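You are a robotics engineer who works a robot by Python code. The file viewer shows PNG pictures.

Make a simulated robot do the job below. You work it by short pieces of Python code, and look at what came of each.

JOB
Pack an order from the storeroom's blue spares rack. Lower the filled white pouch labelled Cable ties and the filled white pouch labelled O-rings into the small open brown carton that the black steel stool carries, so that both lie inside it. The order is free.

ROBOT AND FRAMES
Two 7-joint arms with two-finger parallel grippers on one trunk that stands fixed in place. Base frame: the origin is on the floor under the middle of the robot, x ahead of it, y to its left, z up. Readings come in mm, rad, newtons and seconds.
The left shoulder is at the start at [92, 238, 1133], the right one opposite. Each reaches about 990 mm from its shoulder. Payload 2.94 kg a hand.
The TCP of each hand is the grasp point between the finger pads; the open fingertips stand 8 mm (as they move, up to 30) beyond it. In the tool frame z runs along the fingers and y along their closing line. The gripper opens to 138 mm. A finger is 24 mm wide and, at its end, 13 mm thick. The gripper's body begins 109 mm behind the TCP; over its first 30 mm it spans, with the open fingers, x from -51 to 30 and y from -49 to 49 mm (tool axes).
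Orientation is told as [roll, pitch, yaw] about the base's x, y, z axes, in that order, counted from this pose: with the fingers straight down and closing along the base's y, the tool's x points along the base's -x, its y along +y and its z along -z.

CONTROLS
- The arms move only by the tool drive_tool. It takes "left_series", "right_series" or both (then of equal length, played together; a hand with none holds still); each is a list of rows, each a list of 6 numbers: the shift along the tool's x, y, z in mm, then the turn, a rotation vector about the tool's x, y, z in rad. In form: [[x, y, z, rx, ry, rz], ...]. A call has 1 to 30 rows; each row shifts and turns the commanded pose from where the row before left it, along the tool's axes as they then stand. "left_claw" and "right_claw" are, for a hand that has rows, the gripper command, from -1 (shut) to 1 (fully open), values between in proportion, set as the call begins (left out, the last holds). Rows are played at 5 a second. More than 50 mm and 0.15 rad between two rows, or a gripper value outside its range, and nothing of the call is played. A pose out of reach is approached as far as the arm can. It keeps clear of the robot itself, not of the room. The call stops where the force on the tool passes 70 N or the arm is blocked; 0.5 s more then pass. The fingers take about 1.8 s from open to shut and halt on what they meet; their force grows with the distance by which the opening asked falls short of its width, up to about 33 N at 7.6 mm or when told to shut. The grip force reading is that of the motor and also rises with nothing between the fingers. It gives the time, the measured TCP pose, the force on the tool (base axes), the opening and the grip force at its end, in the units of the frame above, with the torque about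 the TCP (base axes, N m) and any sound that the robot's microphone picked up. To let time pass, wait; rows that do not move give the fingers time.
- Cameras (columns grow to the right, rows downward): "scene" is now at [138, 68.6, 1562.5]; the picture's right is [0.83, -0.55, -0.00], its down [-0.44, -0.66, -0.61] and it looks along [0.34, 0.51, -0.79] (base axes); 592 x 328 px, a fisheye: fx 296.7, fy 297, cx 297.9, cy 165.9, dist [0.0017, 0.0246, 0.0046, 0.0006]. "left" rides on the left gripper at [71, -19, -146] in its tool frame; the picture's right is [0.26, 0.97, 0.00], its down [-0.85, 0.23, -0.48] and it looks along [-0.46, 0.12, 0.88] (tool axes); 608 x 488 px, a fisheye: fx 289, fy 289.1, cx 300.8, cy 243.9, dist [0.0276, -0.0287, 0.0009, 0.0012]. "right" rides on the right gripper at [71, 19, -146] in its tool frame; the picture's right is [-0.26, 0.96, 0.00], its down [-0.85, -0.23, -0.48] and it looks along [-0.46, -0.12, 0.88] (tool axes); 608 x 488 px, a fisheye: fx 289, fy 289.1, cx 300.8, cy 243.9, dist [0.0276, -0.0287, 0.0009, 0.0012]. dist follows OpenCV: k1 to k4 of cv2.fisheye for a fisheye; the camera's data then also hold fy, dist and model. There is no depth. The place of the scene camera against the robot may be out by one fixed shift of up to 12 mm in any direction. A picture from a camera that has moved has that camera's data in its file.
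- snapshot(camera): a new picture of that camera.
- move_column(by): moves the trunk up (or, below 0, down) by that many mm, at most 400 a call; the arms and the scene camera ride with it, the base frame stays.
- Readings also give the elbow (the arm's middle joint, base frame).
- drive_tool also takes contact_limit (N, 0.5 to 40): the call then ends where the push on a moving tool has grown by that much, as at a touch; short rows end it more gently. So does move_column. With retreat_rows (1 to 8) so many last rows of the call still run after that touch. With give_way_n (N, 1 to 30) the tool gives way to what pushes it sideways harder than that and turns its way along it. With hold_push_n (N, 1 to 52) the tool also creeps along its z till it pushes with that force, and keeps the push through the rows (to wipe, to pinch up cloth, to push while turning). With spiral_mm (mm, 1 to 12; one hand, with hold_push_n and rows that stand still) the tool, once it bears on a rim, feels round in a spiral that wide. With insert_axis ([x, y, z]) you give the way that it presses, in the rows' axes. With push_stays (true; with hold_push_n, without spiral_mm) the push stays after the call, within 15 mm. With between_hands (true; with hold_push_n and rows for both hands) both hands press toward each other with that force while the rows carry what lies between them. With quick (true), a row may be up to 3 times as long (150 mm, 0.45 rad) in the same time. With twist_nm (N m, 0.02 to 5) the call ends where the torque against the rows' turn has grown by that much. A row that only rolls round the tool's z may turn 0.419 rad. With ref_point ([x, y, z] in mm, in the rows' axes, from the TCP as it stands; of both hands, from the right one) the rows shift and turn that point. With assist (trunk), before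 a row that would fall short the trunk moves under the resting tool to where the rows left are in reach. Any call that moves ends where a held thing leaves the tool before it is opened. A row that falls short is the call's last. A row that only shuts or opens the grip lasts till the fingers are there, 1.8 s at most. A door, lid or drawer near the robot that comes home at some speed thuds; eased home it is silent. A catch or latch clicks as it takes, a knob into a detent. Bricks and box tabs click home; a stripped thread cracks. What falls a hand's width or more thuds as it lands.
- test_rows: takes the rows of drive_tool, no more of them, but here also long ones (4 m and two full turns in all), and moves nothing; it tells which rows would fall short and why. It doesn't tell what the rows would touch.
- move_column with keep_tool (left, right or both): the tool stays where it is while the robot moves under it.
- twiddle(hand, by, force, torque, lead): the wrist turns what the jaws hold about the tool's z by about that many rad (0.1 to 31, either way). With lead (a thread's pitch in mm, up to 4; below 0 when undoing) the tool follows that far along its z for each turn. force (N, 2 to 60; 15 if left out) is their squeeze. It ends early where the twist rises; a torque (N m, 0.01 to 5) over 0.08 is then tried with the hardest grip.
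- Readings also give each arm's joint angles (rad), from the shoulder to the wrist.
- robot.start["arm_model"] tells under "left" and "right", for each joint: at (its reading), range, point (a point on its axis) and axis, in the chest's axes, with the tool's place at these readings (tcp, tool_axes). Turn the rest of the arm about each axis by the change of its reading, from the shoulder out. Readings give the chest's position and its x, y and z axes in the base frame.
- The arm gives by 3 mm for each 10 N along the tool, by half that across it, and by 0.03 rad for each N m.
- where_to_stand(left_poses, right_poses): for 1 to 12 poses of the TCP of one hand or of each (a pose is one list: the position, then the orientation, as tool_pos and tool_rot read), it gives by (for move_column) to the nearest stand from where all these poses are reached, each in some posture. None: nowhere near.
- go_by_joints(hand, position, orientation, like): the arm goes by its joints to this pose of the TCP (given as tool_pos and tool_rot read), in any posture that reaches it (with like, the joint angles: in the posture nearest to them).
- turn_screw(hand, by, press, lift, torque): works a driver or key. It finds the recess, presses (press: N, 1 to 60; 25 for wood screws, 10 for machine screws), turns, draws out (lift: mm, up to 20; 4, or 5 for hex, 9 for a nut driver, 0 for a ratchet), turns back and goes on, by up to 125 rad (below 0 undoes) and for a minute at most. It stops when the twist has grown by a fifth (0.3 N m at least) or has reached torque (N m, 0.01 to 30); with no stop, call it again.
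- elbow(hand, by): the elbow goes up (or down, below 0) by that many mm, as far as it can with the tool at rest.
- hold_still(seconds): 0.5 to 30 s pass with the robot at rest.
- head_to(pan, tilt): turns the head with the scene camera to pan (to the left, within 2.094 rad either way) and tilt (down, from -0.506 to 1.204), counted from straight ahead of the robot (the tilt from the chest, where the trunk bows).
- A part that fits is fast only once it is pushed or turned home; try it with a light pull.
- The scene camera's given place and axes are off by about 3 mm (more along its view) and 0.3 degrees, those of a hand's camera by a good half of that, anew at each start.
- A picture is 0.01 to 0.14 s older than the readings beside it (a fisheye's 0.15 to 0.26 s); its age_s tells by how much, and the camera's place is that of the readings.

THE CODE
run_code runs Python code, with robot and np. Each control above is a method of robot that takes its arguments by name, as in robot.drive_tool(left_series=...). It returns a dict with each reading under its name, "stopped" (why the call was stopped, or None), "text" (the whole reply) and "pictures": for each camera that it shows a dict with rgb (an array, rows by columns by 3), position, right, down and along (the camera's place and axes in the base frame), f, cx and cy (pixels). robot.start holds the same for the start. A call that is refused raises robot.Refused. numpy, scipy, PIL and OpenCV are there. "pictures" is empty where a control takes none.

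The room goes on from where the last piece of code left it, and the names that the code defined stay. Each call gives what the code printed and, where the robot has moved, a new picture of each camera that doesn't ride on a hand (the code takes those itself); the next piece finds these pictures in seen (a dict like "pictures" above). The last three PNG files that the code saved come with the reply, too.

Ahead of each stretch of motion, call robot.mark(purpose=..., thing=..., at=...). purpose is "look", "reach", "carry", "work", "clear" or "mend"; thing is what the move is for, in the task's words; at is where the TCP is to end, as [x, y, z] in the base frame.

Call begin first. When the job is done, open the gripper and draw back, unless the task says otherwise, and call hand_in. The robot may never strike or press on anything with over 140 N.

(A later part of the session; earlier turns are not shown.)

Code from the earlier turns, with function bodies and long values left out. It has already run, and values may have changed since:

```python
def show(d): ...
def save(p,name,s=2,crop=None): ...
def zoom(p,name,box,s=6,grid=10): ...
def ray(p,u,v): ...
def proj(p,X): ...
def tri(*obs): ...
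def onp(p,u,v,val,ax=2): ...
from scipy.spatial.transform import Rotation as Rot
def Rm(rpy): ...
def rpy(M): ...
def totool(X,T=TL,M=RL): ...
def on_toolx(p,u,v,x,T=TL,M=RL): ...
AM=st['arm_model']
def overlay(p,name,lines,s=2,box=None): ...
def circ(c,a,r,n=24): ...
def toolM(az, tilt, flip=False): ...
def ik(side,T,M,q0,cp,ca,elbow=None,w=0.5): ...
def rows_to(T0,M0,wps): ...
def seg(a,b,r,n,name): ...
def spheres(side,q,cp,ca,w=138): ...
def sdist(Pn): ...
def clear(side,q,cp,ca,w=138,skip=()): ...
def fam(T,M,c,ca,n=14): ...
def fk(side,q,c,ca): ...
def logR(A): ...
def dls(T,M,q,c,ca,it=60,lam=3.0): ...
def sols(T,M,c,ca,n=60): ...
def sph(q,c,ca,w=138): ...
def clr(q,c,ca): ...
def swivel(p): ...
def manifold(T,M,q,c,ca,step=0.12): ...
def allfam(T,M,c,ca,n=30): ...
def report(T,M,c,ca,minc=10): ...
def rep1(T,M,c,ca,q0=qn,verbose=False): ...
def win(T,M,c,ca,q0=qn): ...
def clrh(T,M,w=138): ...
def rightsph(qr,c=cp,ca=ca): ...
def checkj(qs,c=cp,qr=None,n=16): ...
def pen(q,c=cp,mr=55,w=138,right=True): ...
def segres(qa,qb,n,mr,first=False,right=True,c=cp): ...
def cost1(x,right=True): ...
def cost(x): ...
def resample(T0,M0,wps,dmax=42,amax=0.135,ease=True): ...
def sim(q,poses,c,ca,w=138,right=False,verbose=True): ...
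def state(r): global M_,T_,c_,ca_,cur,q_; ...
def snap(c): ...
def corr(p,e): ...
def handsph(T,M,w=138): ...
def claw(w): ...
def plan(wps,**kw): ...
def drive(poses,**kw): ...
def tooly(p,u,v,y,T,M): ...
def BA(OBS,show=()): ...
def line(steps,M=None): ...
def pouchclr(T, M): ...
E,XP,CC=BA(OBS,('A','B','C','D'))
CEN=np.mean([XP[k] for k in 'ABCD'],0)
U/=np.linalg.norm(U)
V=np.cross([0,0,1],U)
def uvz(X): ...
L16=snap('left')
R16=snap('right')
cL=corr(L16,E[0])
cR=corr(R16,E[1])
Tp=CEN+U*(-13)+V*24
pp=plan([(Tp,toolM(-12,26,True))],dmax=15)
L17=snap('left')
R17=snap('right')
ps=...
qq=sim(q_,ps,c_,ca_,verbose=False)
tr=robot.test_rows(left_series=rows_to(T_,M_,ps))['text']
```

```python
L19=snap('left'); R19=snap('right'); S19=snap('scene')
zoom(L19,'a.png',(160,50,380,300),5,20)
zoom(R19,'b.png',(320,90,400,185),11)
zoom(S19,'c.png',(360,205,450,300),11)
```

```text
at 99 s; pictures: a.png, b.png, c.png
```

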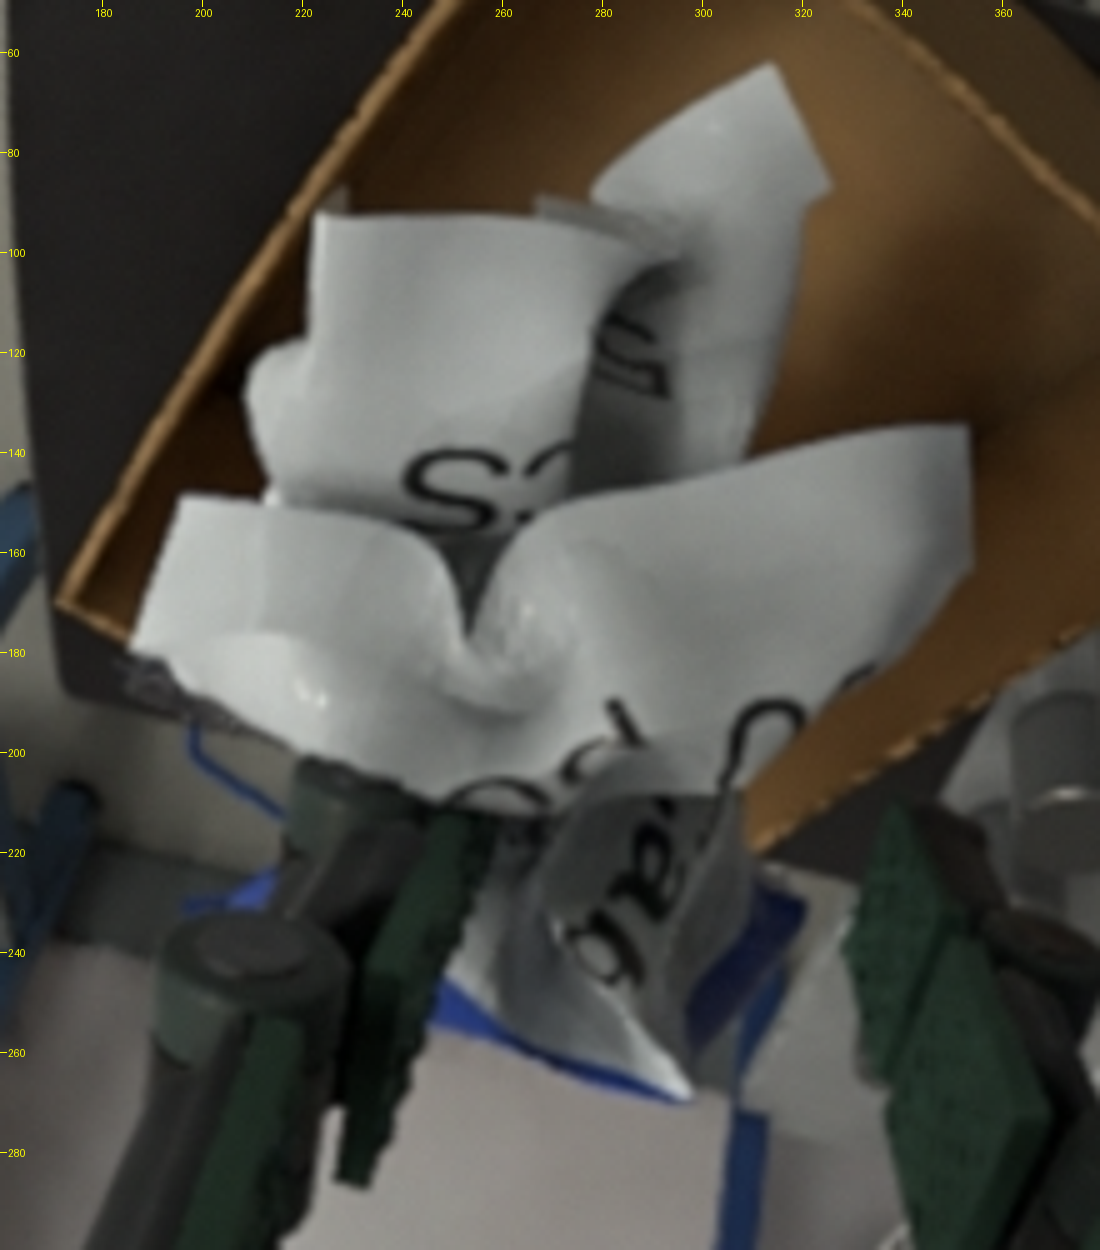

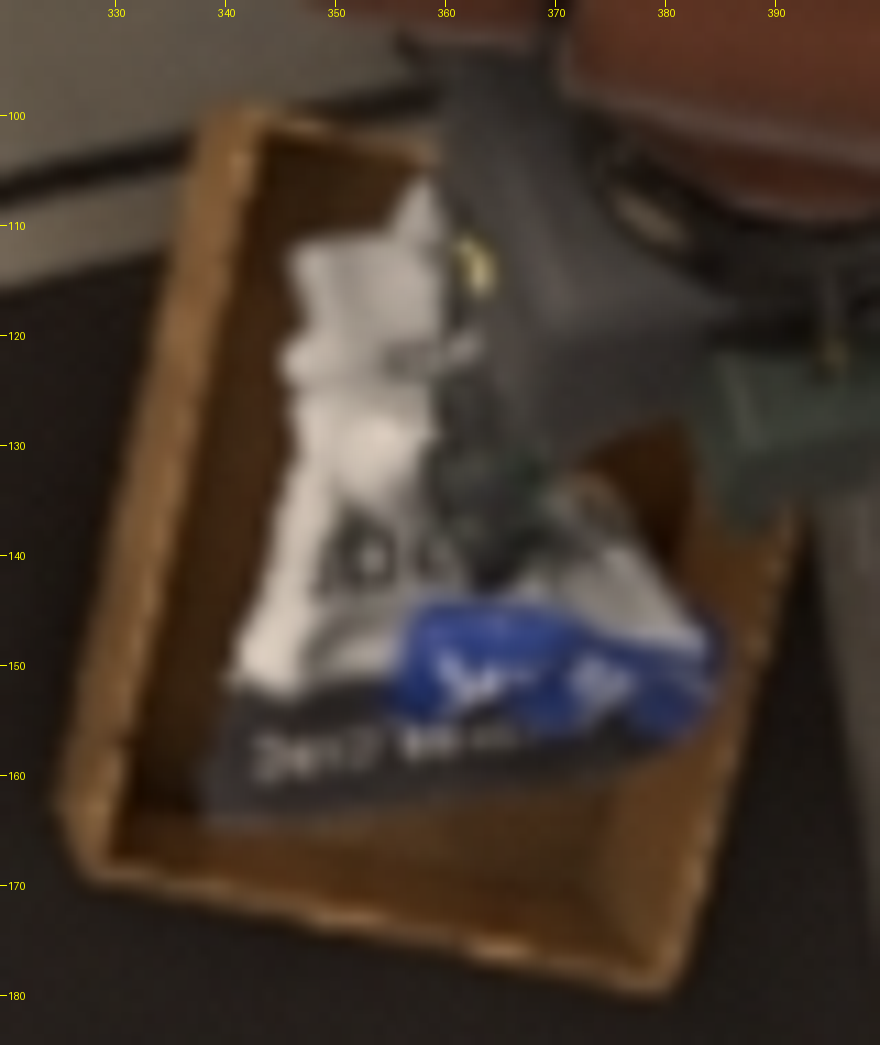

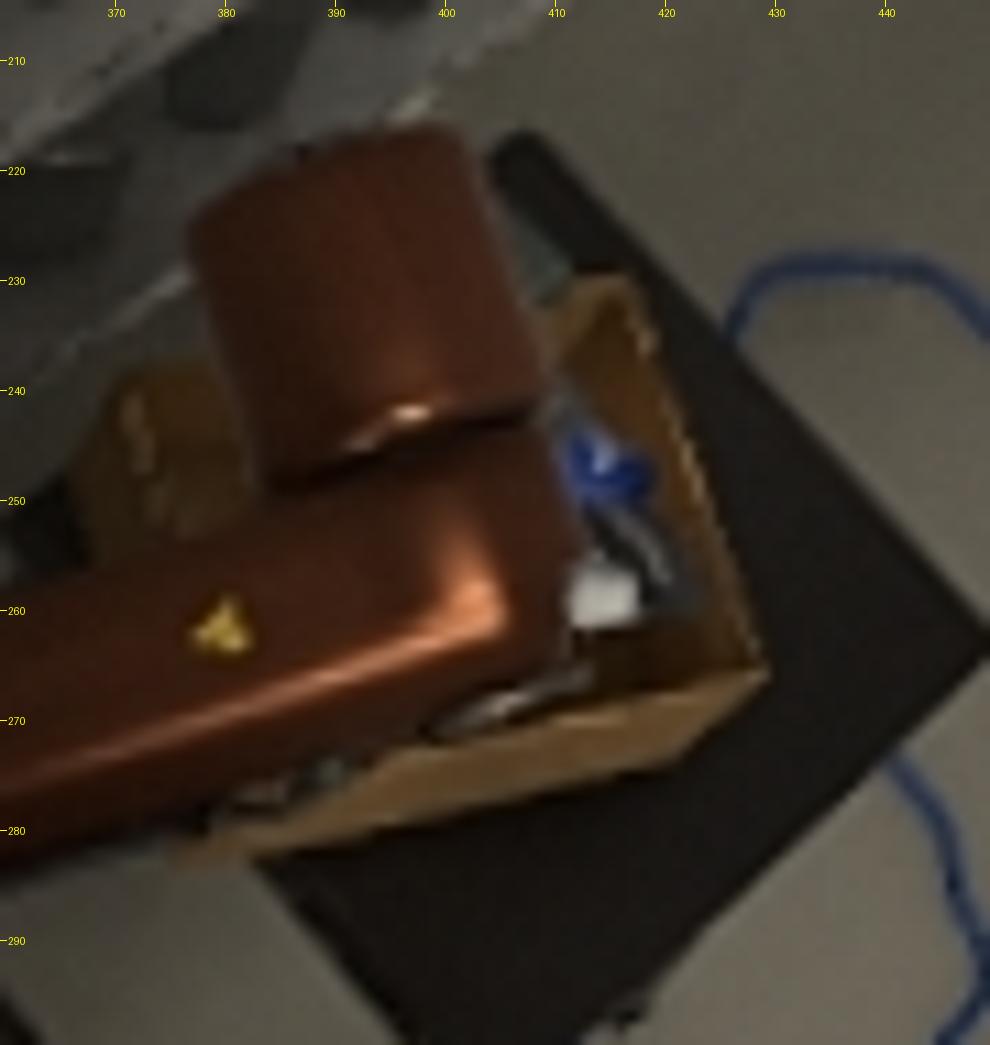

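```python
cL=corr(L19,E[0]); cR=corr(R19,E[1]); cS=corr(S19,E[2])
print('tcp',uvz(T_),'tip',uvz(T_+M_@[0,-30,29]),proj(cL,T_+M_@[12,-24,29]),proj(cL,T_+M_@[-12,-24,29]),proj(cR,T_+M_@[0,-30,29]))
for n,o in (('OR near',((cL,314,62),(cR,358,105.5))),('OR near2',((cL,222,92),(cR,346,112))),('OR bump',((cL,208,128),(cR,345,122))),('CT near right',((cL,196,148),(cR,351,125))),('OR far right',((cL,183,184),(cR,338,164))),('CT far right',((cL,195,231),(cR,356,154))),('CT top',((cL,298,270),(cR,383,148))),('V',((cL,253,178),(cR,362,121)))):
    X,e=tri(*o); print(n,X,e,uvz(X))
print([uvz(onp(cL,353,134,z)) for z in (700,720,740)])
```

```text
tcp [-41.   2. 772.] tip [-16. -19. 746.] [266.064 188.101] [258.46 221.18] [364.872 138.967]
OR near [492.9 178.3 689.6] [1.5, 1.5] [-95. -42. 690.]
OR near2 [499.9 137.1 741.1] [2.4, 2.4] [-71. -76. 741.]
OR bump [523.9 129.7 740.9] [3.2, 3.2] [-46. -72. 741.]
CT near right [528.3 134.6 759.8] [3.1, 3.1] [-44. -66. 760.]
OR far right [634.7  89.3 690.6] [0.1, 0.1] [ 72. -61. 691.]
CT far right [601.5 131.  761.4] [2.6, 2.6] [ 24. -38. 761.]
CT top [600.2 203.  772.2] [2.4, 2.4] [ -8.  26. 772.]
V [525.3 164.5 772. ] [1.3, 1.3] [-59. -40. 772.]
[array([-77.,  11., 700.]), array([-86.,   2., 720.]), array([-94.,  -8., 740.])]
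at 99 s; pictures: none, as the robot has not moved
```

```python
tip=CEN+U*(-3)+V*8; tip[2]=660
Mh=toolM(0,27,True)
Tt=tip-Mh@[0,-75,8]; print(Tt)
mid=Tt.copy(); mid[2]=752
ps=resample(T_,M_,[(mid,Mh)],dmax=15)+resample(mid,Mh,[(Tt,Mh)],dmax=16)
qq=sim(q_,ps,c_,ca_,verbose=False); print(len(ps),[clr(q,c_,ca_)[0] for q in qq],[clrh(*p)[0] for p in ps],qq[-1])
tr=robot.test_rows(left_series=rows_to(T_,M_,ps))['text']; print(tr)
if tr.startswith('every') and min(clr(q,c_,ca_)[0] for q in qq)>20:
    robot.mark(purpose='mend',thing='white pouches labelled Cable ties and O-rings, caught on a finger',at=[float(v) for v in Tt.round()])
    r=drive(ps,left_claw=1)
    L20=snap('left'); save(L20,'a.png',2)
    R20=snap('right'); zoom(R20,'b.png',(290,70,440,210),7,20)
```

```text
[593.341 259.081 667.128]
13 [59, 52, 45, 38, 31, 28, 28, 29, 30, 30, 31, 32, 33] [108, 95, 82, 69, 57, 51, 51, 51, 51, 51, 51, 51, 51] [ 0.196  0.161 -0.246  1.615  0.045 -1.256  0.324]
every row is in reach
stopped None t 106.8 T [594.2 258.4 666.8] rot [-0.003, -0.473, 0.002] F [0.1, 0.0, -0.9] Mo [0.05, -0.02, -0.01] w 137.1 0.1
q [ 0.195  0.155 -0.243  1.616  0.044 -1.257  0.323] elbow [123.4, 294.4, 871.1] chest [  19.2    0.1 1235.4] [ 0.999  0.    -0.054] sw -10 (35, 'elbow', 'shelf919', 75) fk [592.7 257.3 667. ]
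{"left joints allow a turn about the tool's z of": [5.585, -0.873], 'trunk travel left (down, up)': [-406.0, 328.0], 'head pan, tilt': [0.986, 0.909]}
cmd err [ 0.9 -0.7 -0.3] [-0.003 -0.002  0.001]
at 107 s; pictures: scene, a.png, b.png
```

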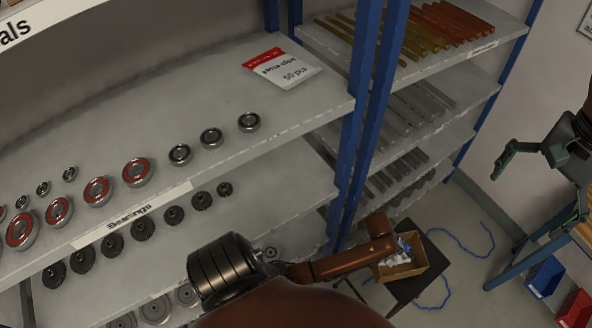

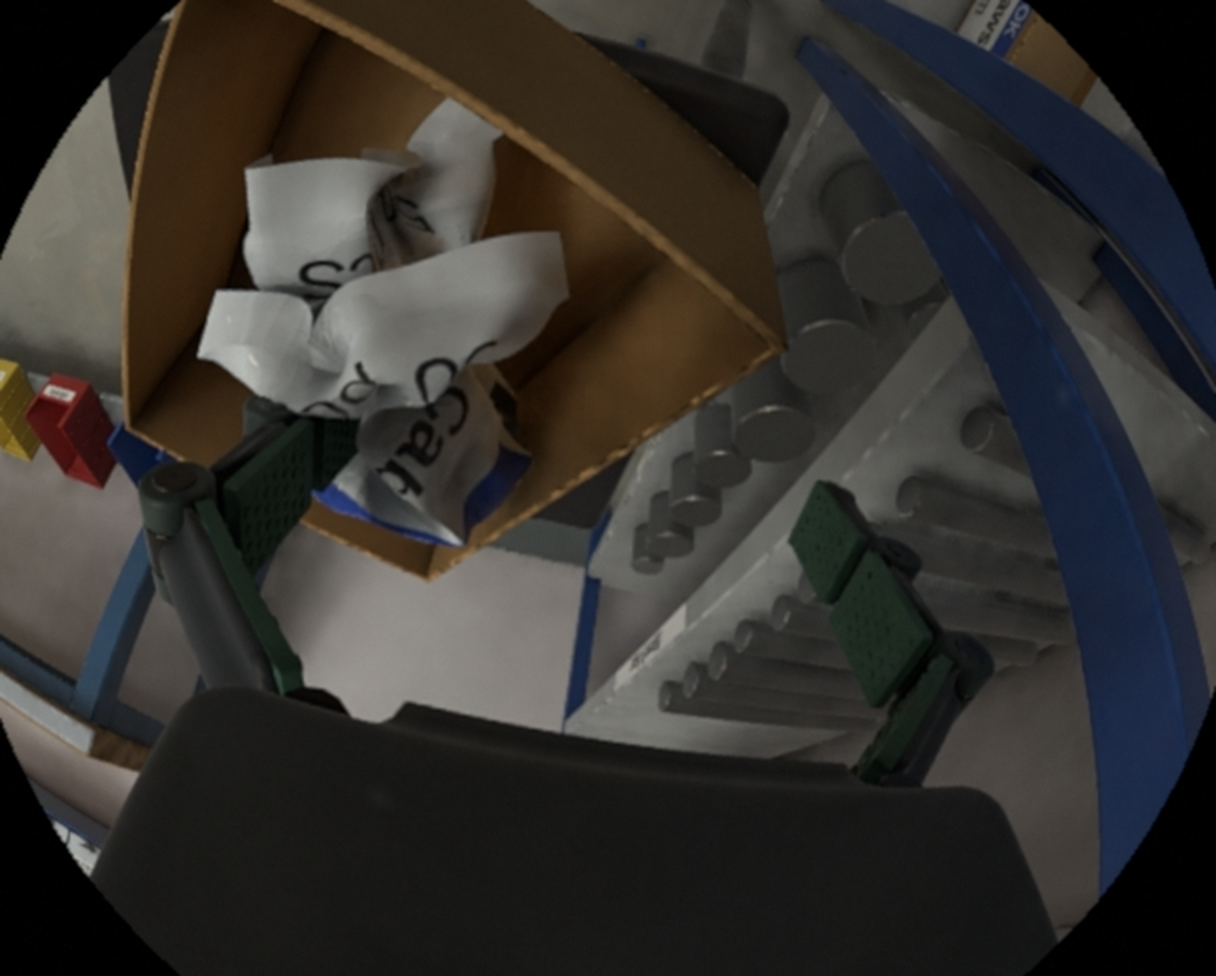

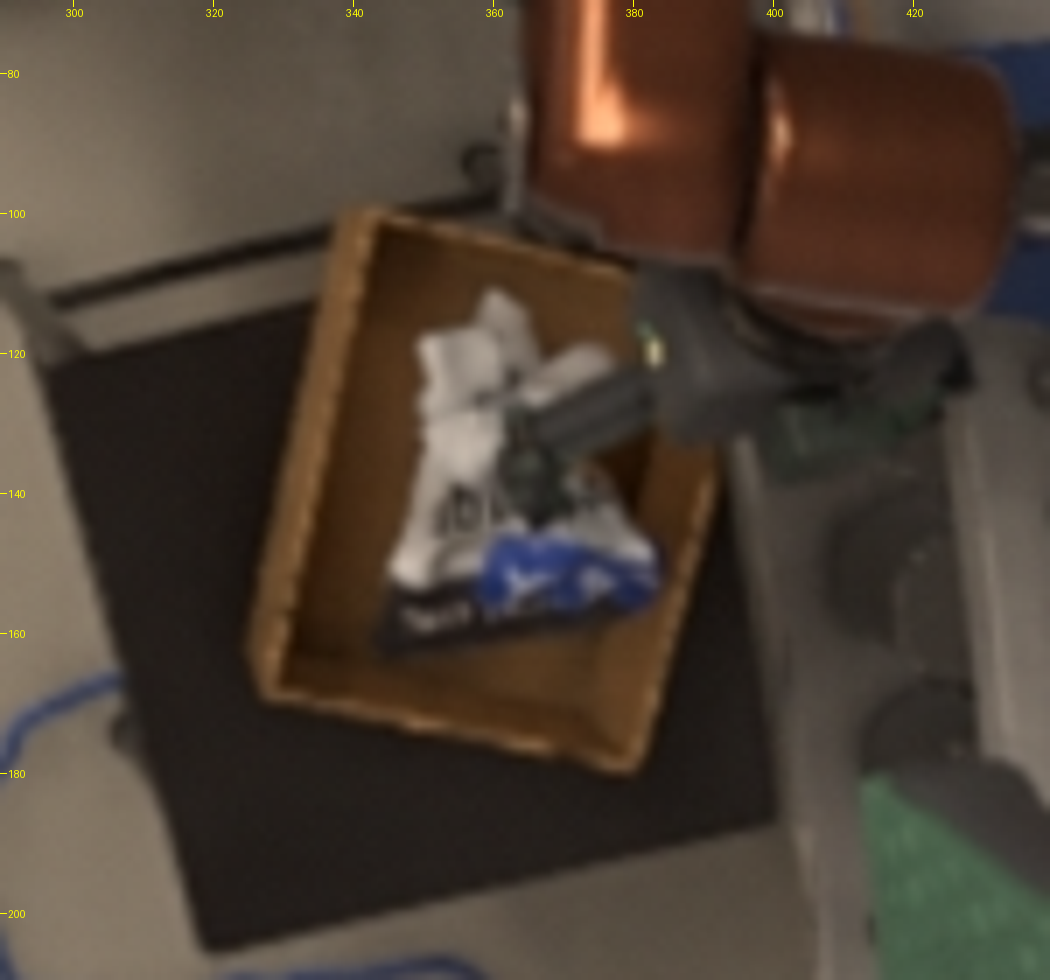

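```python
loR,hiR=np.array(AM['right']['range']).T
def dlsR(T,M,q,it=60,lam=3.0):
    q=np.array(q,float)
    for k in range(it):
        t,m,p,a=fk('right',q,c_,ca_)
        e=np.r_[T-t,200*logR(M@m.T)]
        if np.linalg.norm(e)<0.3: break
        J=np.r_[np.cross(a,t-p).T,200*a.T]; e2=e*min(1,80/np.linalg.norm(e)); free=np.ones(7,bool)
        for _ in range(3):
            Jf=J*free; dq=Jf.T@np.linalg.solve(Jf@Jf.T+lam**2*np.eye(6),e2)
            bad=((q<=loR+1e-6)&(dq<0))|((q>=hiR-1e-6)&(dq>0))
            if not bad.any(): break
            free&=~bad
        q=np.clip(q+dq*min(1,0.5/max(abs(dq).max(),1e-9)),loR,hiR)
    return q,np.linalg.norm(e)
def rstate():
    global TR_,MR_,qR_
    TR_=np.array(cur['right_tool_pos']); MR_=Rm(cur['right_tool_rot']); qR_=np.array(cur['right_joint angles'])
    print('R',TR_,cur['right_tool_rot'],qR_,'elbow',cur['right_elbow'],'F',cur['right_force'],cur['right_moment'],'w',cur['right_grip_width'])
rstate()
def forkM(beta,s=1):
    z=np.cos(np.radians(beta))*M_[:,1]+np.sin(np.radians(beta))*M_[:,2]; y=-s*M_[:,0]
    return np.c_[np.cross(y,z),y,z]
def lr(qr,w=50):
    s=spheres('right',qr,c_,ca_,w); A=np.array([x[0] for x in s]); ra=np.array([x[1] for x in s],float)
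    Pn,r,T,M,p,a=sph(q_,c_,ca_); Ph,rh=handsph(T,M,138); B=np.vstack([Pn,Ph]); rb=np.r_[r,rh]
    D=np.linalg.norm(A[:,None]-B[None],axis=2)-ra[:,None]-rb[None]; i,j=np.unravel_index(D.argmin(),D.shape)
    return round(D.min()),s[i][2],int(j)
K1=T_+M_@[0,-78,-34]; print('knuckle',K1)
for s in (1,-1):
    Mf=forkM(35,s); print(s,Mf.T.round(2),rpy(Mf))
    Tpre=K1-110*Mf[:,2]+[0,0,15]
    pr=resample(TR_,MR_,[(np.array([560,10,1020.]),Rot.from_rotvec(0.5*logR(Mf@MR_.T)).as_matrix()@MR_),(Tpre,Mf)])
    q=qR_
    for T,M in pr+[(K1-15*Mf[:,2],Mf)]:
        q,e=dlsR(T,M,q); print(T.round(),q.round(2),round(e),fk('right',q,c_,ca_)[2][3].round(),lr(q),clear('right',q,c_,ca_,50))
    print(robot.test_rows(right_series=rows_to(TR_,MR_,pr+[(K1-15*Mf[:,2],Mf)]))['text'])
```

```text
R [ 509.8   17.9 1315.4] [0.0, 0.0, -0.001] [ 1.97   0.597 -1.044  1.157 -1.297  2.009 -2.04 ] elbow [400.5, -271.8, 1419.7] F [-0.7, 0.2, -0.3] [0.03, -0.02, -0.01] w 137.8
knuckle [578.76  180.471 697.275]
1 [[-0.37  0.58  0.73]
 [ 0.89  0.    0.46]
 [ 0.26  0.82 -0.51]] [ 0.726  0.815 -0.995]
[ 515.   16. 1294.] [ 1.92  0.62 -1.04  1.21 -1.3   1.96 -1.99] 0 [ 406. -288. 1402.] (386, 'upper', 0) (335, 'body', 'post2')
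[ 523.   12. 1254.] [ 1.82  0.66 -1.03  1.28 -1.3   1.87 -1.91] 0 [ 413. -312. 1372.] (382, 'knuckle', 16) (344, 'knuckle', 'post2')
[ 531.    8. 1215.] [ 1.72  0.7  -1.02  1.35 -1.31  1.78 -1.85] 0 [ 416. -335. 1341.] (352, 'knuckle', 16) (351, 'knuckle', 'post2')
[ 539.    5. 1175.] [ 1.63  0.73 -1.01  1.4  -1.32  1.68 -1.79] 0 [ 416. -356. 1310.] (323, 'knuckle', 16) (357, 'knuckle', 'post2')
[ 546.    4. 1136.] [ 1.53  0.75 -1.01  1.45 -1.34  1.58 -1.74] 0 [ 412. -375. 1278.] (296, 'knuckle', 16) (363, 'knuckle', 'post2')
[ 552.    4. 1096.] [ 1.43  0.77 -1.01  1.48 -1.36  1.47 -1.7 ] 0 [ 406. -392. 1246.] (269, 'knuckle', 16) (367, 'knuckle', 'post2')
[ 557.    6. 1056.] [ 1.33  0.78 -1.    1.51 -1.38  1.36 -1.66] 0 [ 398. -406. 1214.] (244, 'knuckle', 16) (370, 'knuckle', 'post2')
[ 560.   11. 1016.] [ 1.23  0.78 -1.    1.53 -1.41  1.25 -1.62] 0 [ 387. -417. 1181.] (220, 'knuckle', 16) (370, 'knuckle', 'post2')
[562.  18. 976.] [ 1.14  0.78 -1.    1.54 -1.44  1.13 -1.59] 0 [ 375. -425. 1148.] (197, 'knuckle', 16) (368, 'knuckle', 'post2')
[562.  28. 937.] [ 1.04  0.76 -1.    1.54 -1.47  1.01 -1.55] 0 [ 360. -428. 1115.] (172, 'knuckle', 16) (355, 'knuckle', 'stool')
[560.  40. 898.] [ 0.94  0.72 -1.    1.52 -1.5   0.88 -1.52] 0 [ 344. -427. 1081.] (150, 'knuckle', 16) (314, 'knuckle', 'stool')
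[558.  54. 860.] [ 0.85  0.68 -1.    1.5  -1.52  0.76 -1.51] 0 [ 325. -421. 1046.] (134, 'knuckle', 16) (274, 'knuckle', 'stool')
[555.  68. 823.] [ 0.76  0.62 -1.    1.45 -1.53  0.64 -1.52] 0 [ 304. -411. 1012.] (124, 'knuckle', 16) (235, 'knuckle', 'stool')
[552.  84. 785.] [ 0.66  0.55 -0.98  1.39 -1.51  0.53 -1.57] 0 [ 279. -394.  977.] (118, 'knuckle', 39) (196, 'knuckle', 'stool')
[550.  90. 769.] [ 0.61  0.51 -0.97  1.35 -1.49  0.49 -1.61] 0 [ 266. -384.  961.] (106, 'knuckle', 39) (179, 'knuckle', 'stool')
[575. 168. 705.] [ 0.63  0.21 -0.93  0.95 -1.38  0.48 -1.92] 0 [ 270. -276.  933.] (26, 'knuckle', 39) (115, 'knuckle', 'stool')
every row is in reach
-1 [[ 0.37 -0.58 -0.73]
 [-0.89 -0.   -0.46]
 [ 0.26  0.82 -0.51]] [-0.726 -0.815  2.147]
[ 515.   16. 1293.] [ 1.92  0.63 -1.04  1.25 -1.33  1.95 -2.08] 0 [ 404. -288. 1406.] (386, 'upper', 0) (331, 'body', 'post2')
[ 523.   12. 1253.] [ 1.84  0.67 -1.03  1.39 -1.4   1.85 -2.14] 0 [ 409. -314. 1382.] (375, 'knuckle', 16) (335, 'body', 'post2')
[ 532.    8. 1212.] [ 1.76  0.72 -1.03  1.51 -1.47  1.74 -2.22] 0 [ 411. -338. 1357.] (340, 'knuckle', 16) (341, 'body', 'post2')
[ 539.    5. 1172.] [ 1.68  0.76 -1.03  1.62 -1.55  1.63 -2.3 ] 0 [ 410. -360. 1331.] (307, 'knuckle', 16) (347, 'body', 'post2')
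[ 546.    4. 1132.] [ 1.59  0.79 -1.04  1.71 -1.64  1.52 -2.38] 0 [ 408. -380. 1304.] (274, 'knuckle', 16) (353, 'body', 'post2')
[ 552.    4. 1093.] [ 1.51  0.82 -1.06  1.79 -1.73  1.4  -2.47] 0 [ 402. -399. 1277.] (243, 'knuckle', 16) (359, 'body', 'post2')
[ 557.    6. 1055.] [ 1.42  0.84 -1.07  1.84 -1.82  1.28 -2.57] 0 [ 396. -415. 1250.] (215, 'knuckle', 16) (365, 'body', 'post2')
[ 560.   10. 1018.] [ 1.34  0.85 -1.1   1.87 -1.91  1.16 -2.67] 0 [ 388. -427. 1224.] (188, 'knuckle', 16) (366, 'knuckle', 'post2')
[562.  17. 983.] [ 1.26  0.86 -1.13  1.88 -1.99  1.02 -2.78] 0 [ 379. -437. 1198.] (164, 'knuckle', 16) (365, 'knuckle', 'post2')
[562.  25. 948.] [ 1.19  0.85 -1.16  1.87 -2.05  0.89 -2.9 ] 0 [ 371. -442. 1173.] (142, 'knuckle', 16) (362, 'knuckle', 'post2')
[561.  35. 914.] [ 1.18  0.85 -1.26  1.83 -2.09  0.7  -3.  ] 0 [ 369. -442. 1166.] (125, 'knuckle', 16) (340, 'knuckle', 'stool')
[560.  46. 881.] [ 1.29  0.84 -1.5   1.78 -2.15  0.44 -2.98] 0 [ 383. -428. 1191.] (114, 'knuckle', 16) (304, 'knuckle', 'stool')
[557.  58. 848.] [ 1.31  0.78 -1.63  1.7  -2.23  0.26 -3.  ] 0 [ 392. -410. 1188.] (109, 'knuckle', 16) (267, 'knuckle', 'stool')
[555.  71. 816.] [ 1.31  0.72 -1.71  1.6  -2.33  0.1  -3.  ] 0 [ 399. -390. 1175.] (111, 'knuckle', 16) (231, 'knuckle', 'stool')
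[552.  84. 783.] [ 1.28  0.64 -1.76  1.49 -2.45 -0.05 -3.  ] 0 [ 402. -369. 1154.] (115, 'knuckle', 39) (195, 'knuckle', 'stool')
[550.  90. 769.] [ 1.26  0.61 -1.77  1.44 -2.51 -0.11 -3.  ] 0 [ 402. -359. 1142.] (106, 'knuckle', 39) (179, 'knuckle', 'stool')
[575. 168. 705.] [ 1.23  0.3  -1.83  1.04 -2.55 -0.2  -2.9 ] 0 [ 403. -254. 1094.] (26, 'knuckle', 39) (115, 'knuckle', 'stool')
every row is in reach
at 107 s; pictures: scene
```

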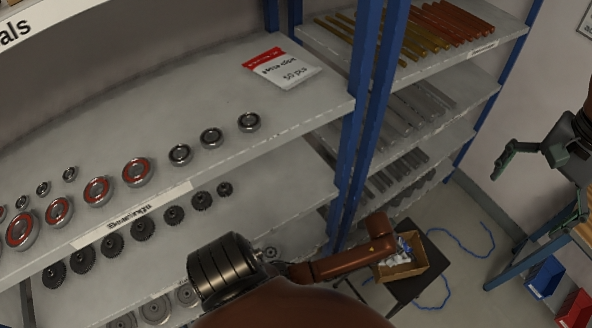

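```python
def driveR(poses,**kw):
    r=robot.drive_tool(right_series=rows_to(TR_,MR_,poses),**kw); state(r); rstate()
    print('R cmd err',(TR_-poses[-1][0]).round(1),logR(MR_@poses[-1][1].T).round(3)); return r
Mf=forkM(35,1); Tpre=K1-100*Mf[:,2]+[0,0,12]
pr=resample(TR_,MR_,[(np.array([548,20,1020.]),Rot.from_rotvec(0.5*logR(Mf@MR_.T)).as_matrix()@MR_),(Tpre,Mf)])
robot.mark(purpose='mend',thing='white pouch labelled Cable ties, to be held down in the carton',at=[float(v) for v in K1.round()])
r=driveR(pr,right_claw=claw(48))
R21=snap('right'); save(R21,'a.png',2); L21=snap('left'); save(L21,'b.png',2)
```

```text
stopped None t 110.7 T [592.6 257.9 668.4] rot [-0.003, -0.473, 0.002] F [-1.4, -0.2, 0.0] Mo [0.04, -0.07, -0.02] w 137.1 0.2
q [ 0.195  0.162 -0.248  1.623  0.047 -1.262  0.33 ] elbow [128.8, 299.2, 869.9] chest [  19.6    0.7 1234.8] [ 0.999  0.    -0.054] sw -11 (32, 'elbow', 'shelf919', 77) fk [592.7 258.8 668.3]
{"right joints allow a turn about the tool's z of": [6.283, -1.396], 'trunk travel left (down, up)': [-406.0, 328.0], 'head pan, tilt': [0.986, 0.909]}
R [552.3 100.4 762.1] [0.725, 0.815, -1.0] [ 0.672  0.515 -1.079  1.325 -1.4    0.412 -1.632] elbow [282.0, -381.0, 971.5] F [0.0, 1.2, -0.6] [-0.01, -0.02, -0.03] w 48.3
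R cmd err [-0.4  1.7  1.5] [-0.     0.001 -0.004]
at 111 s; pictures: scene, a.png, b.png
```

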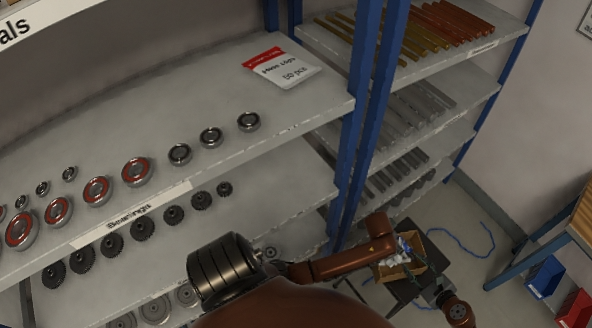

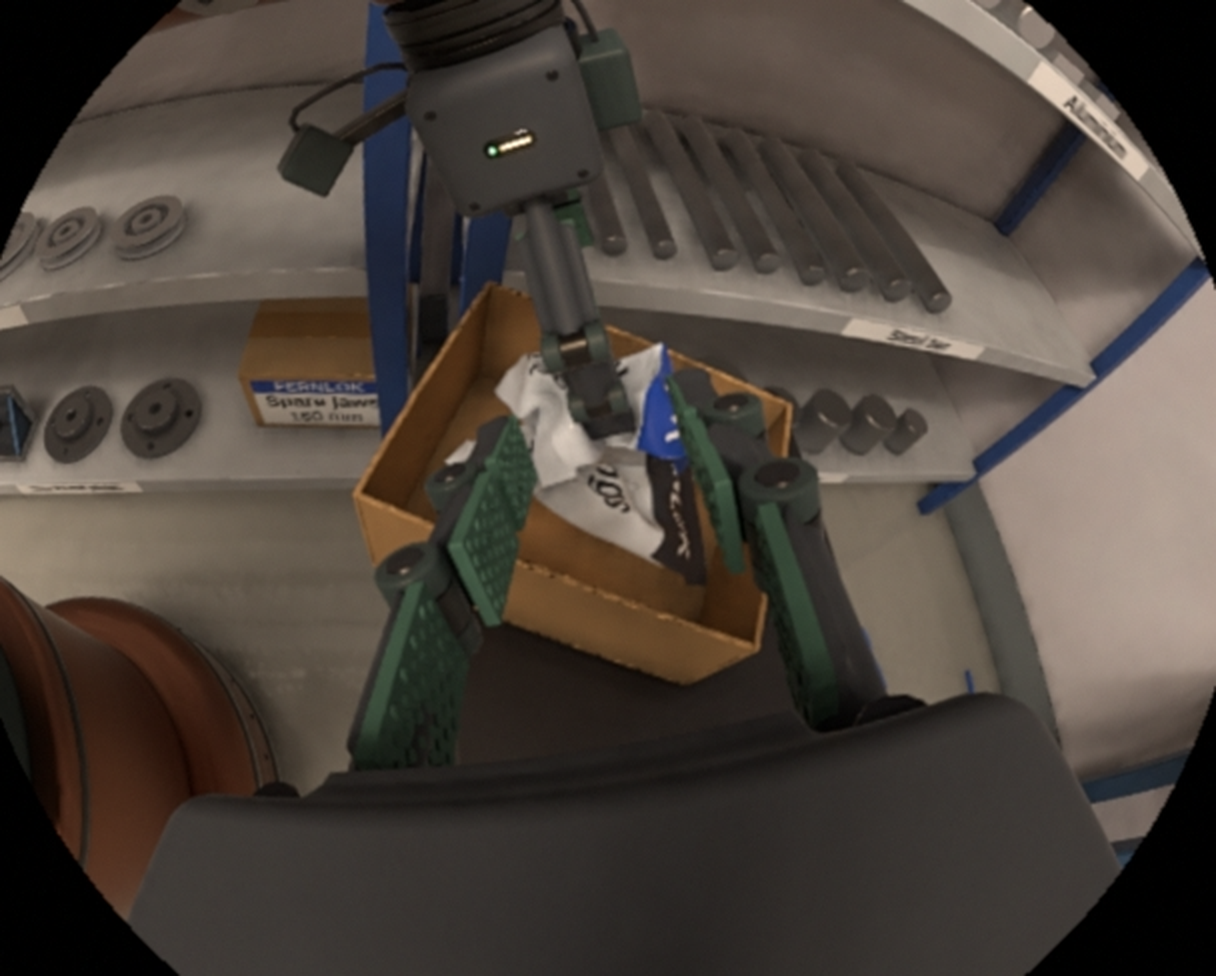

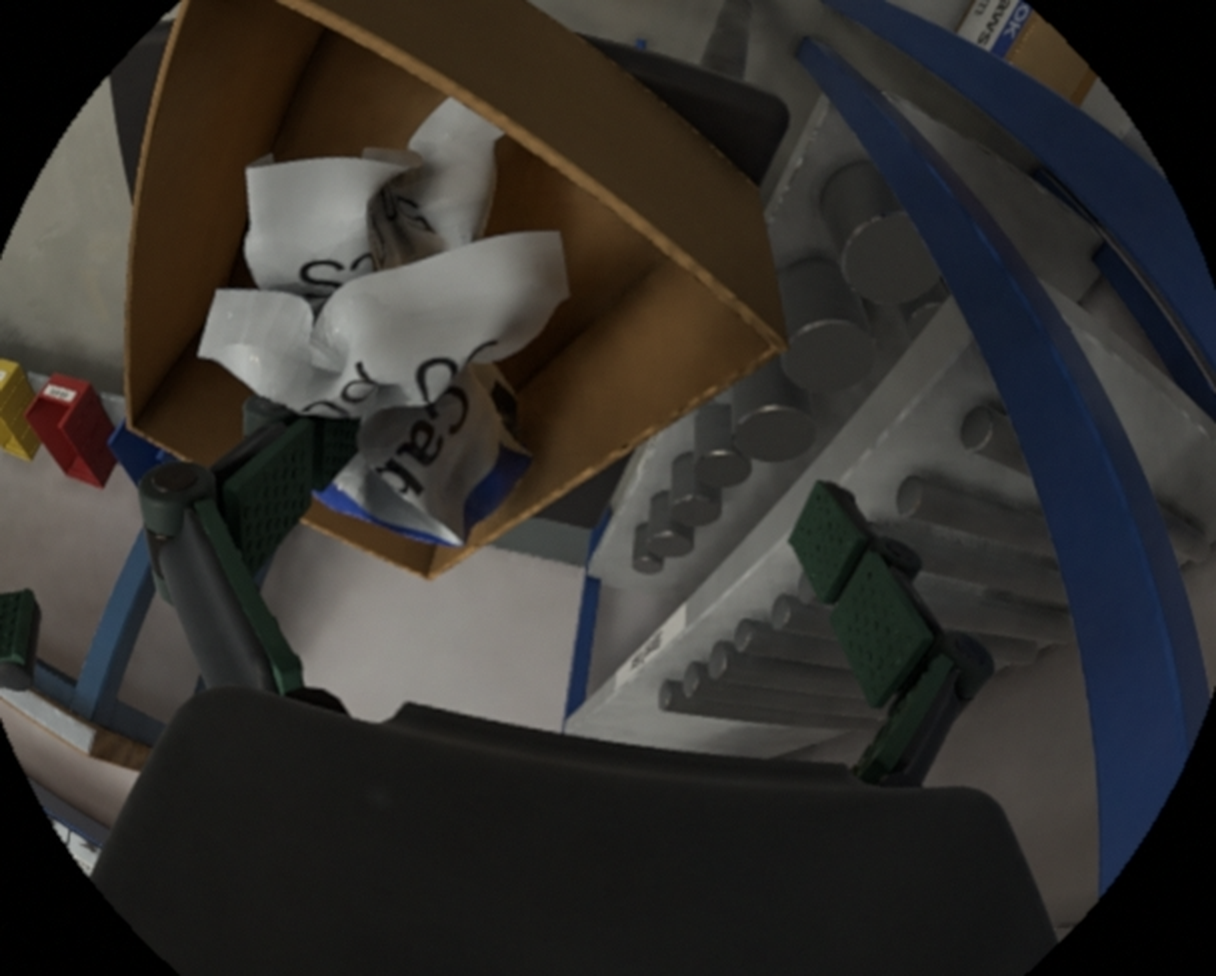

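```python
zoom(R21,'a.png',(230,150,370,300),8)
cR=corr(R21,E[1]); cL=corr(L21,E[0])
def fbox(T,M,y0,y1,z0,z1,x=12):
    c=[T+M@[sx*x,y,z] for y in (y0,y1) for z in (z0,z1) for sx in (-1,1)]
    idx=[(0,1),(2,3),(4,5),(6,7),(0,2),(1,3),(4,6),(5,7),(0,4),(1,5),(2,6),(3,7)]
    return [([c[i],c[j]],'yellow') for i,j in idx]
overlay(cR,'b.png',fbox(T_,M_,-68.5,-81.5,8,-28)+[([T_+M_@[-15,-78,-34],T_+M_@[15,-78,-34]],'red'),([T_+M_@[-15,-78,-73],T_+M_@[15,-78,-73]],'red')],8,(230,150,370,300))
zoom(L21,'c.png',(90,100,300,290),5,20)
```

```text
at 111 s; pictures: a.png, b.png, c.png
```

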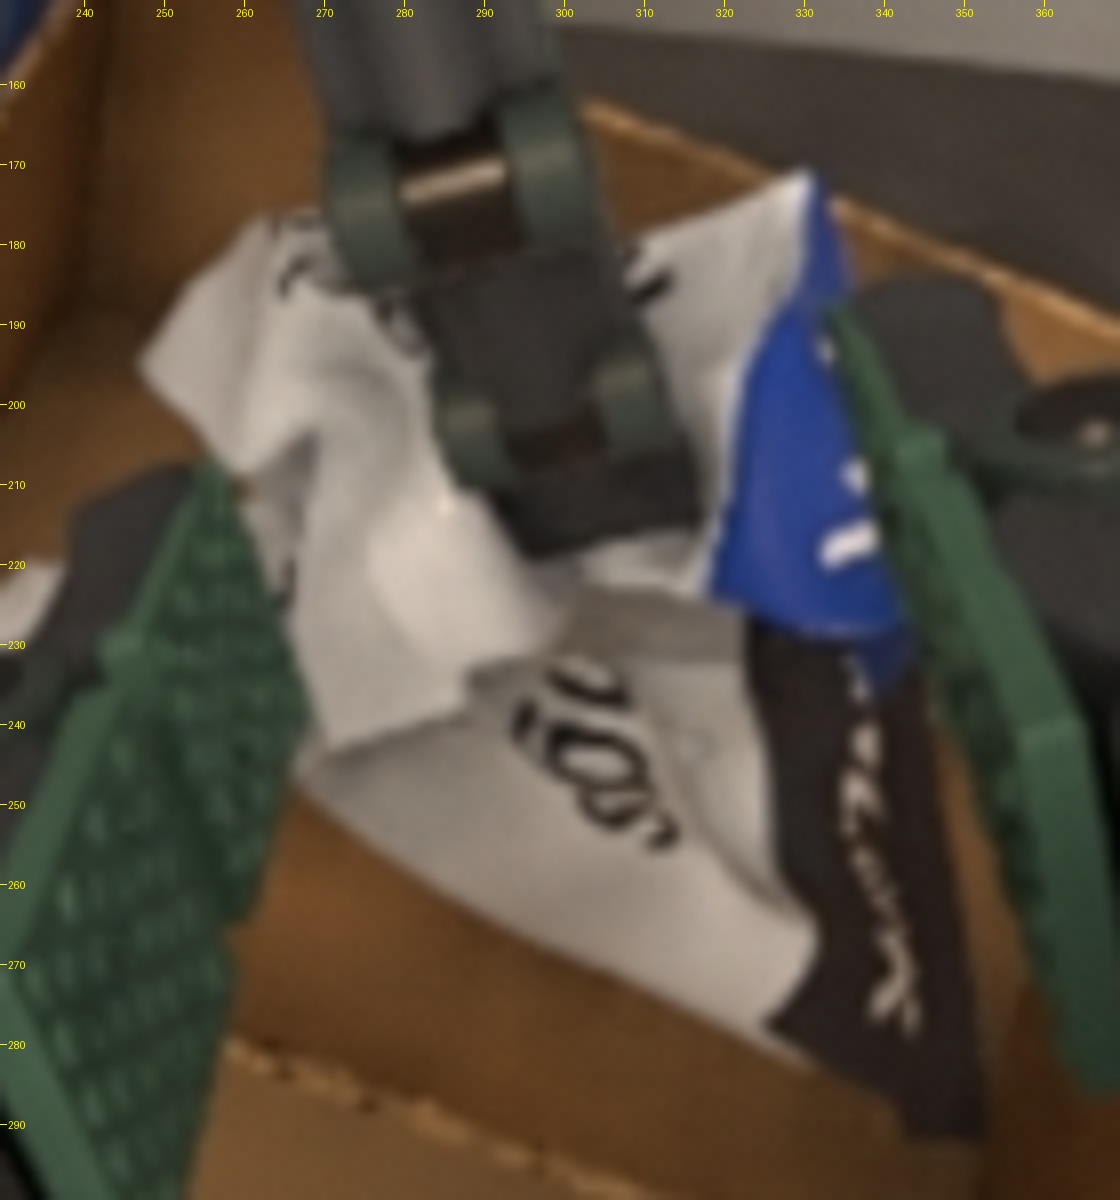

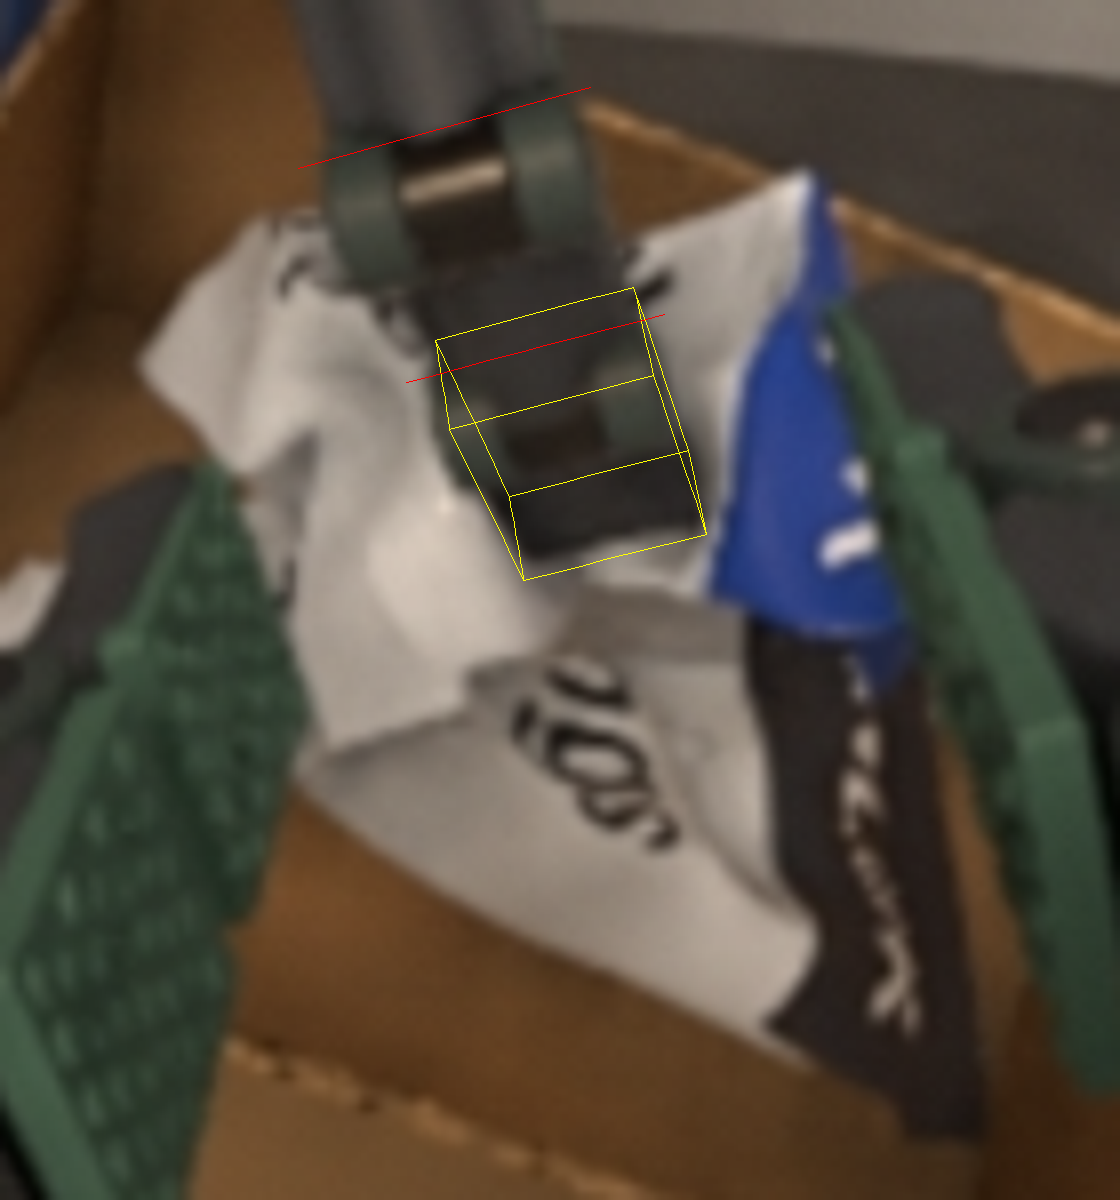

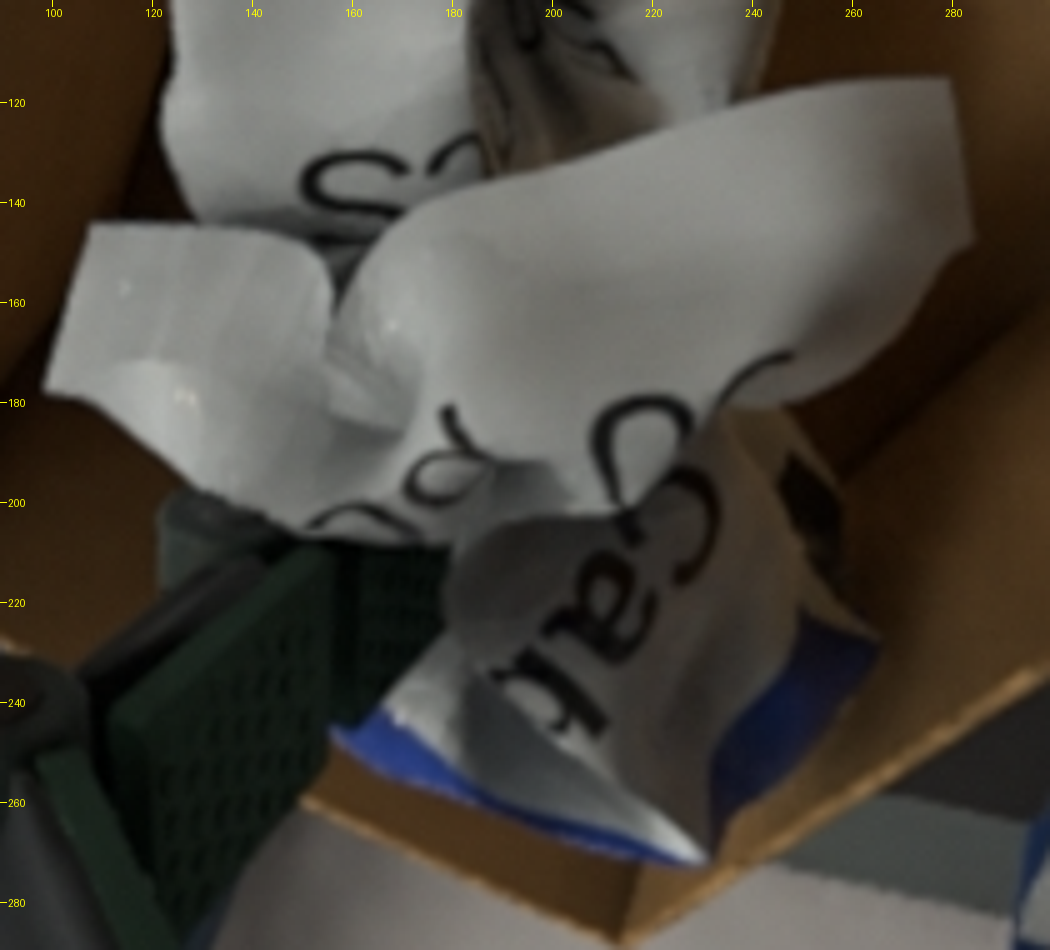

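```python
Mf=forkM(35,1)
def fork_tcp(y,z): return T_+M_@[0,y,z]-30*Mf[:,2]
A1=fork_tcp(-95,-62); A2=fork_tcp(-55,-36); A3=fork_tcp(-42,-10)
print(A1,A2,A3)
pr=resample(TR_,MR_,[(A1,Mf),(A2,Mf),(A3,Mf)],dmax=14)
q=qR_
def rimclr(T,M,w):
    pts=[T+M@[sx*14,g*(w/2+dy),z] for sx in(-1,1) for g in(-1,1) for dy in (0,16) for z in np.arange(-55,31,5)]
    pts+=[T+M@[sx*12,g*((w/2+9)*(1-t)+35*t+9),-52-60*t] for sx in(-1,1) for g in(-1,1) for t in np.linspace(0,1,8)]
    pts+=[T+M@[x,y,z] for x in(-51,30) for y in np.linspace(-52,52,7) for z in np.linspace(-109,-180,6)]
    P=np.array(pts); u=(P-CEN)@U; v=(P-CEN)@V
    dw=np.where((abs(u)<=101)&(abs(v)<=79),np.maximum(0,np.minimum(97-abs(u),75-abs(v))),np.hypot(np.maximum(abs(u)-101,0),np.maximum(abs(v)-79,0)))
    return round(np.hypot(dw,np.maximum(P[:,2]-662,0)).min())
for T,M in pr:
    q,e=dlsR(T,M,q); print(T.round(),round(e),lr(q,36),rimclr(T,M,36))
print(robot.test_rows(right_series=rows_to(TR_,MR_,pr))['text'])
```

```text
[556.592 138.491 739.23 ] [568.411 178.437 715.978] [580.248 191.383 692.798]
[553. 107. 758.] 0 (87, 'knuckle', 39) 55
[554. 118. 751.] 0 (75, 'knuckle', 39) 49
[555. 130. 744.] 0 (63, 'knuckle', 39) 47
[557. 142. 738.] 0 (50, 'knuckle', 39) 48
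[560. 154. 732.] 0 (37, 'knuckle', 39) 49
[563. 165. 726.] 0 (26, 'knuckle', 39) 50
[567. 176. 719.] 0 (16, 'knuckle', 39) 48
[572. 184. 709.] 0 (11, 'knuckle', 39) 42
[578. 189. 698.] 0 (11, 'knuckle', 40) 39
[580. 191. 693.] 0 (7, 'knuckle', 40) 38
every row is in reach
at 111 s; pictures: scene
```

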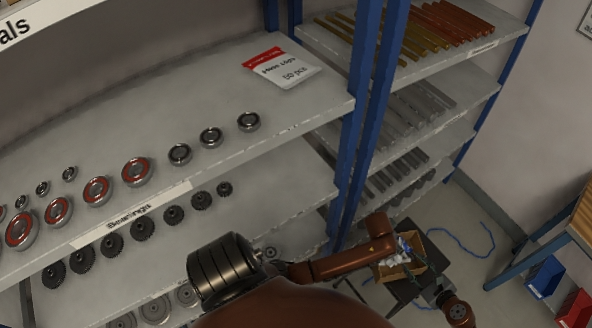

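```python
r=driveR(pr,right_claw=claw(38),contact_limit=10)
R22=snap('right'); save(R22,'a.png',2); L22=snap('left'); save(L22,'b.png',2)
```

```text
stopped None t 116.3 T [592.5 257.9 668.6] rot [-0.005, -0.473, 0.004] F [-0.1, -0.1, 0.1] Mo [0.01, -0.04, 0.01] w 137.6 0.0
q [ 0.195  0.162 -0.248  1.625  0.049 -1.262  0.328] elbow [128.8, 299.2, 869.9] chest [  19.6    0.8 1234.8] [ 0.999  0.    -0.054] sw -11 (32, 'elbow', 'shelf919', 77) fk [592.9 258.1 669. ]
{"right joints allow a turn about the tool's z of": [6.283, -0.873], 'trunk travel left (down, up)': [-406.0, 328.0], 'head pan, tilt': [0.986, 0.909]}
R [579.1 189.2 692.6] [0.725, 0.817, -0.988] [ 0.668  0.152 -0.977  0.85  -1.265  0.459 -2.018] elbow [279.1, -252.1, 933.7] F [-0.2, 0.3, 1.2] [0.0, -0.02, 0.01] w 37.7
R cmd err [-1.1 -2.2 -0.2] [0.001 0.002 0.008]
at 116 s; pictures: scene, a.png, b.png
```

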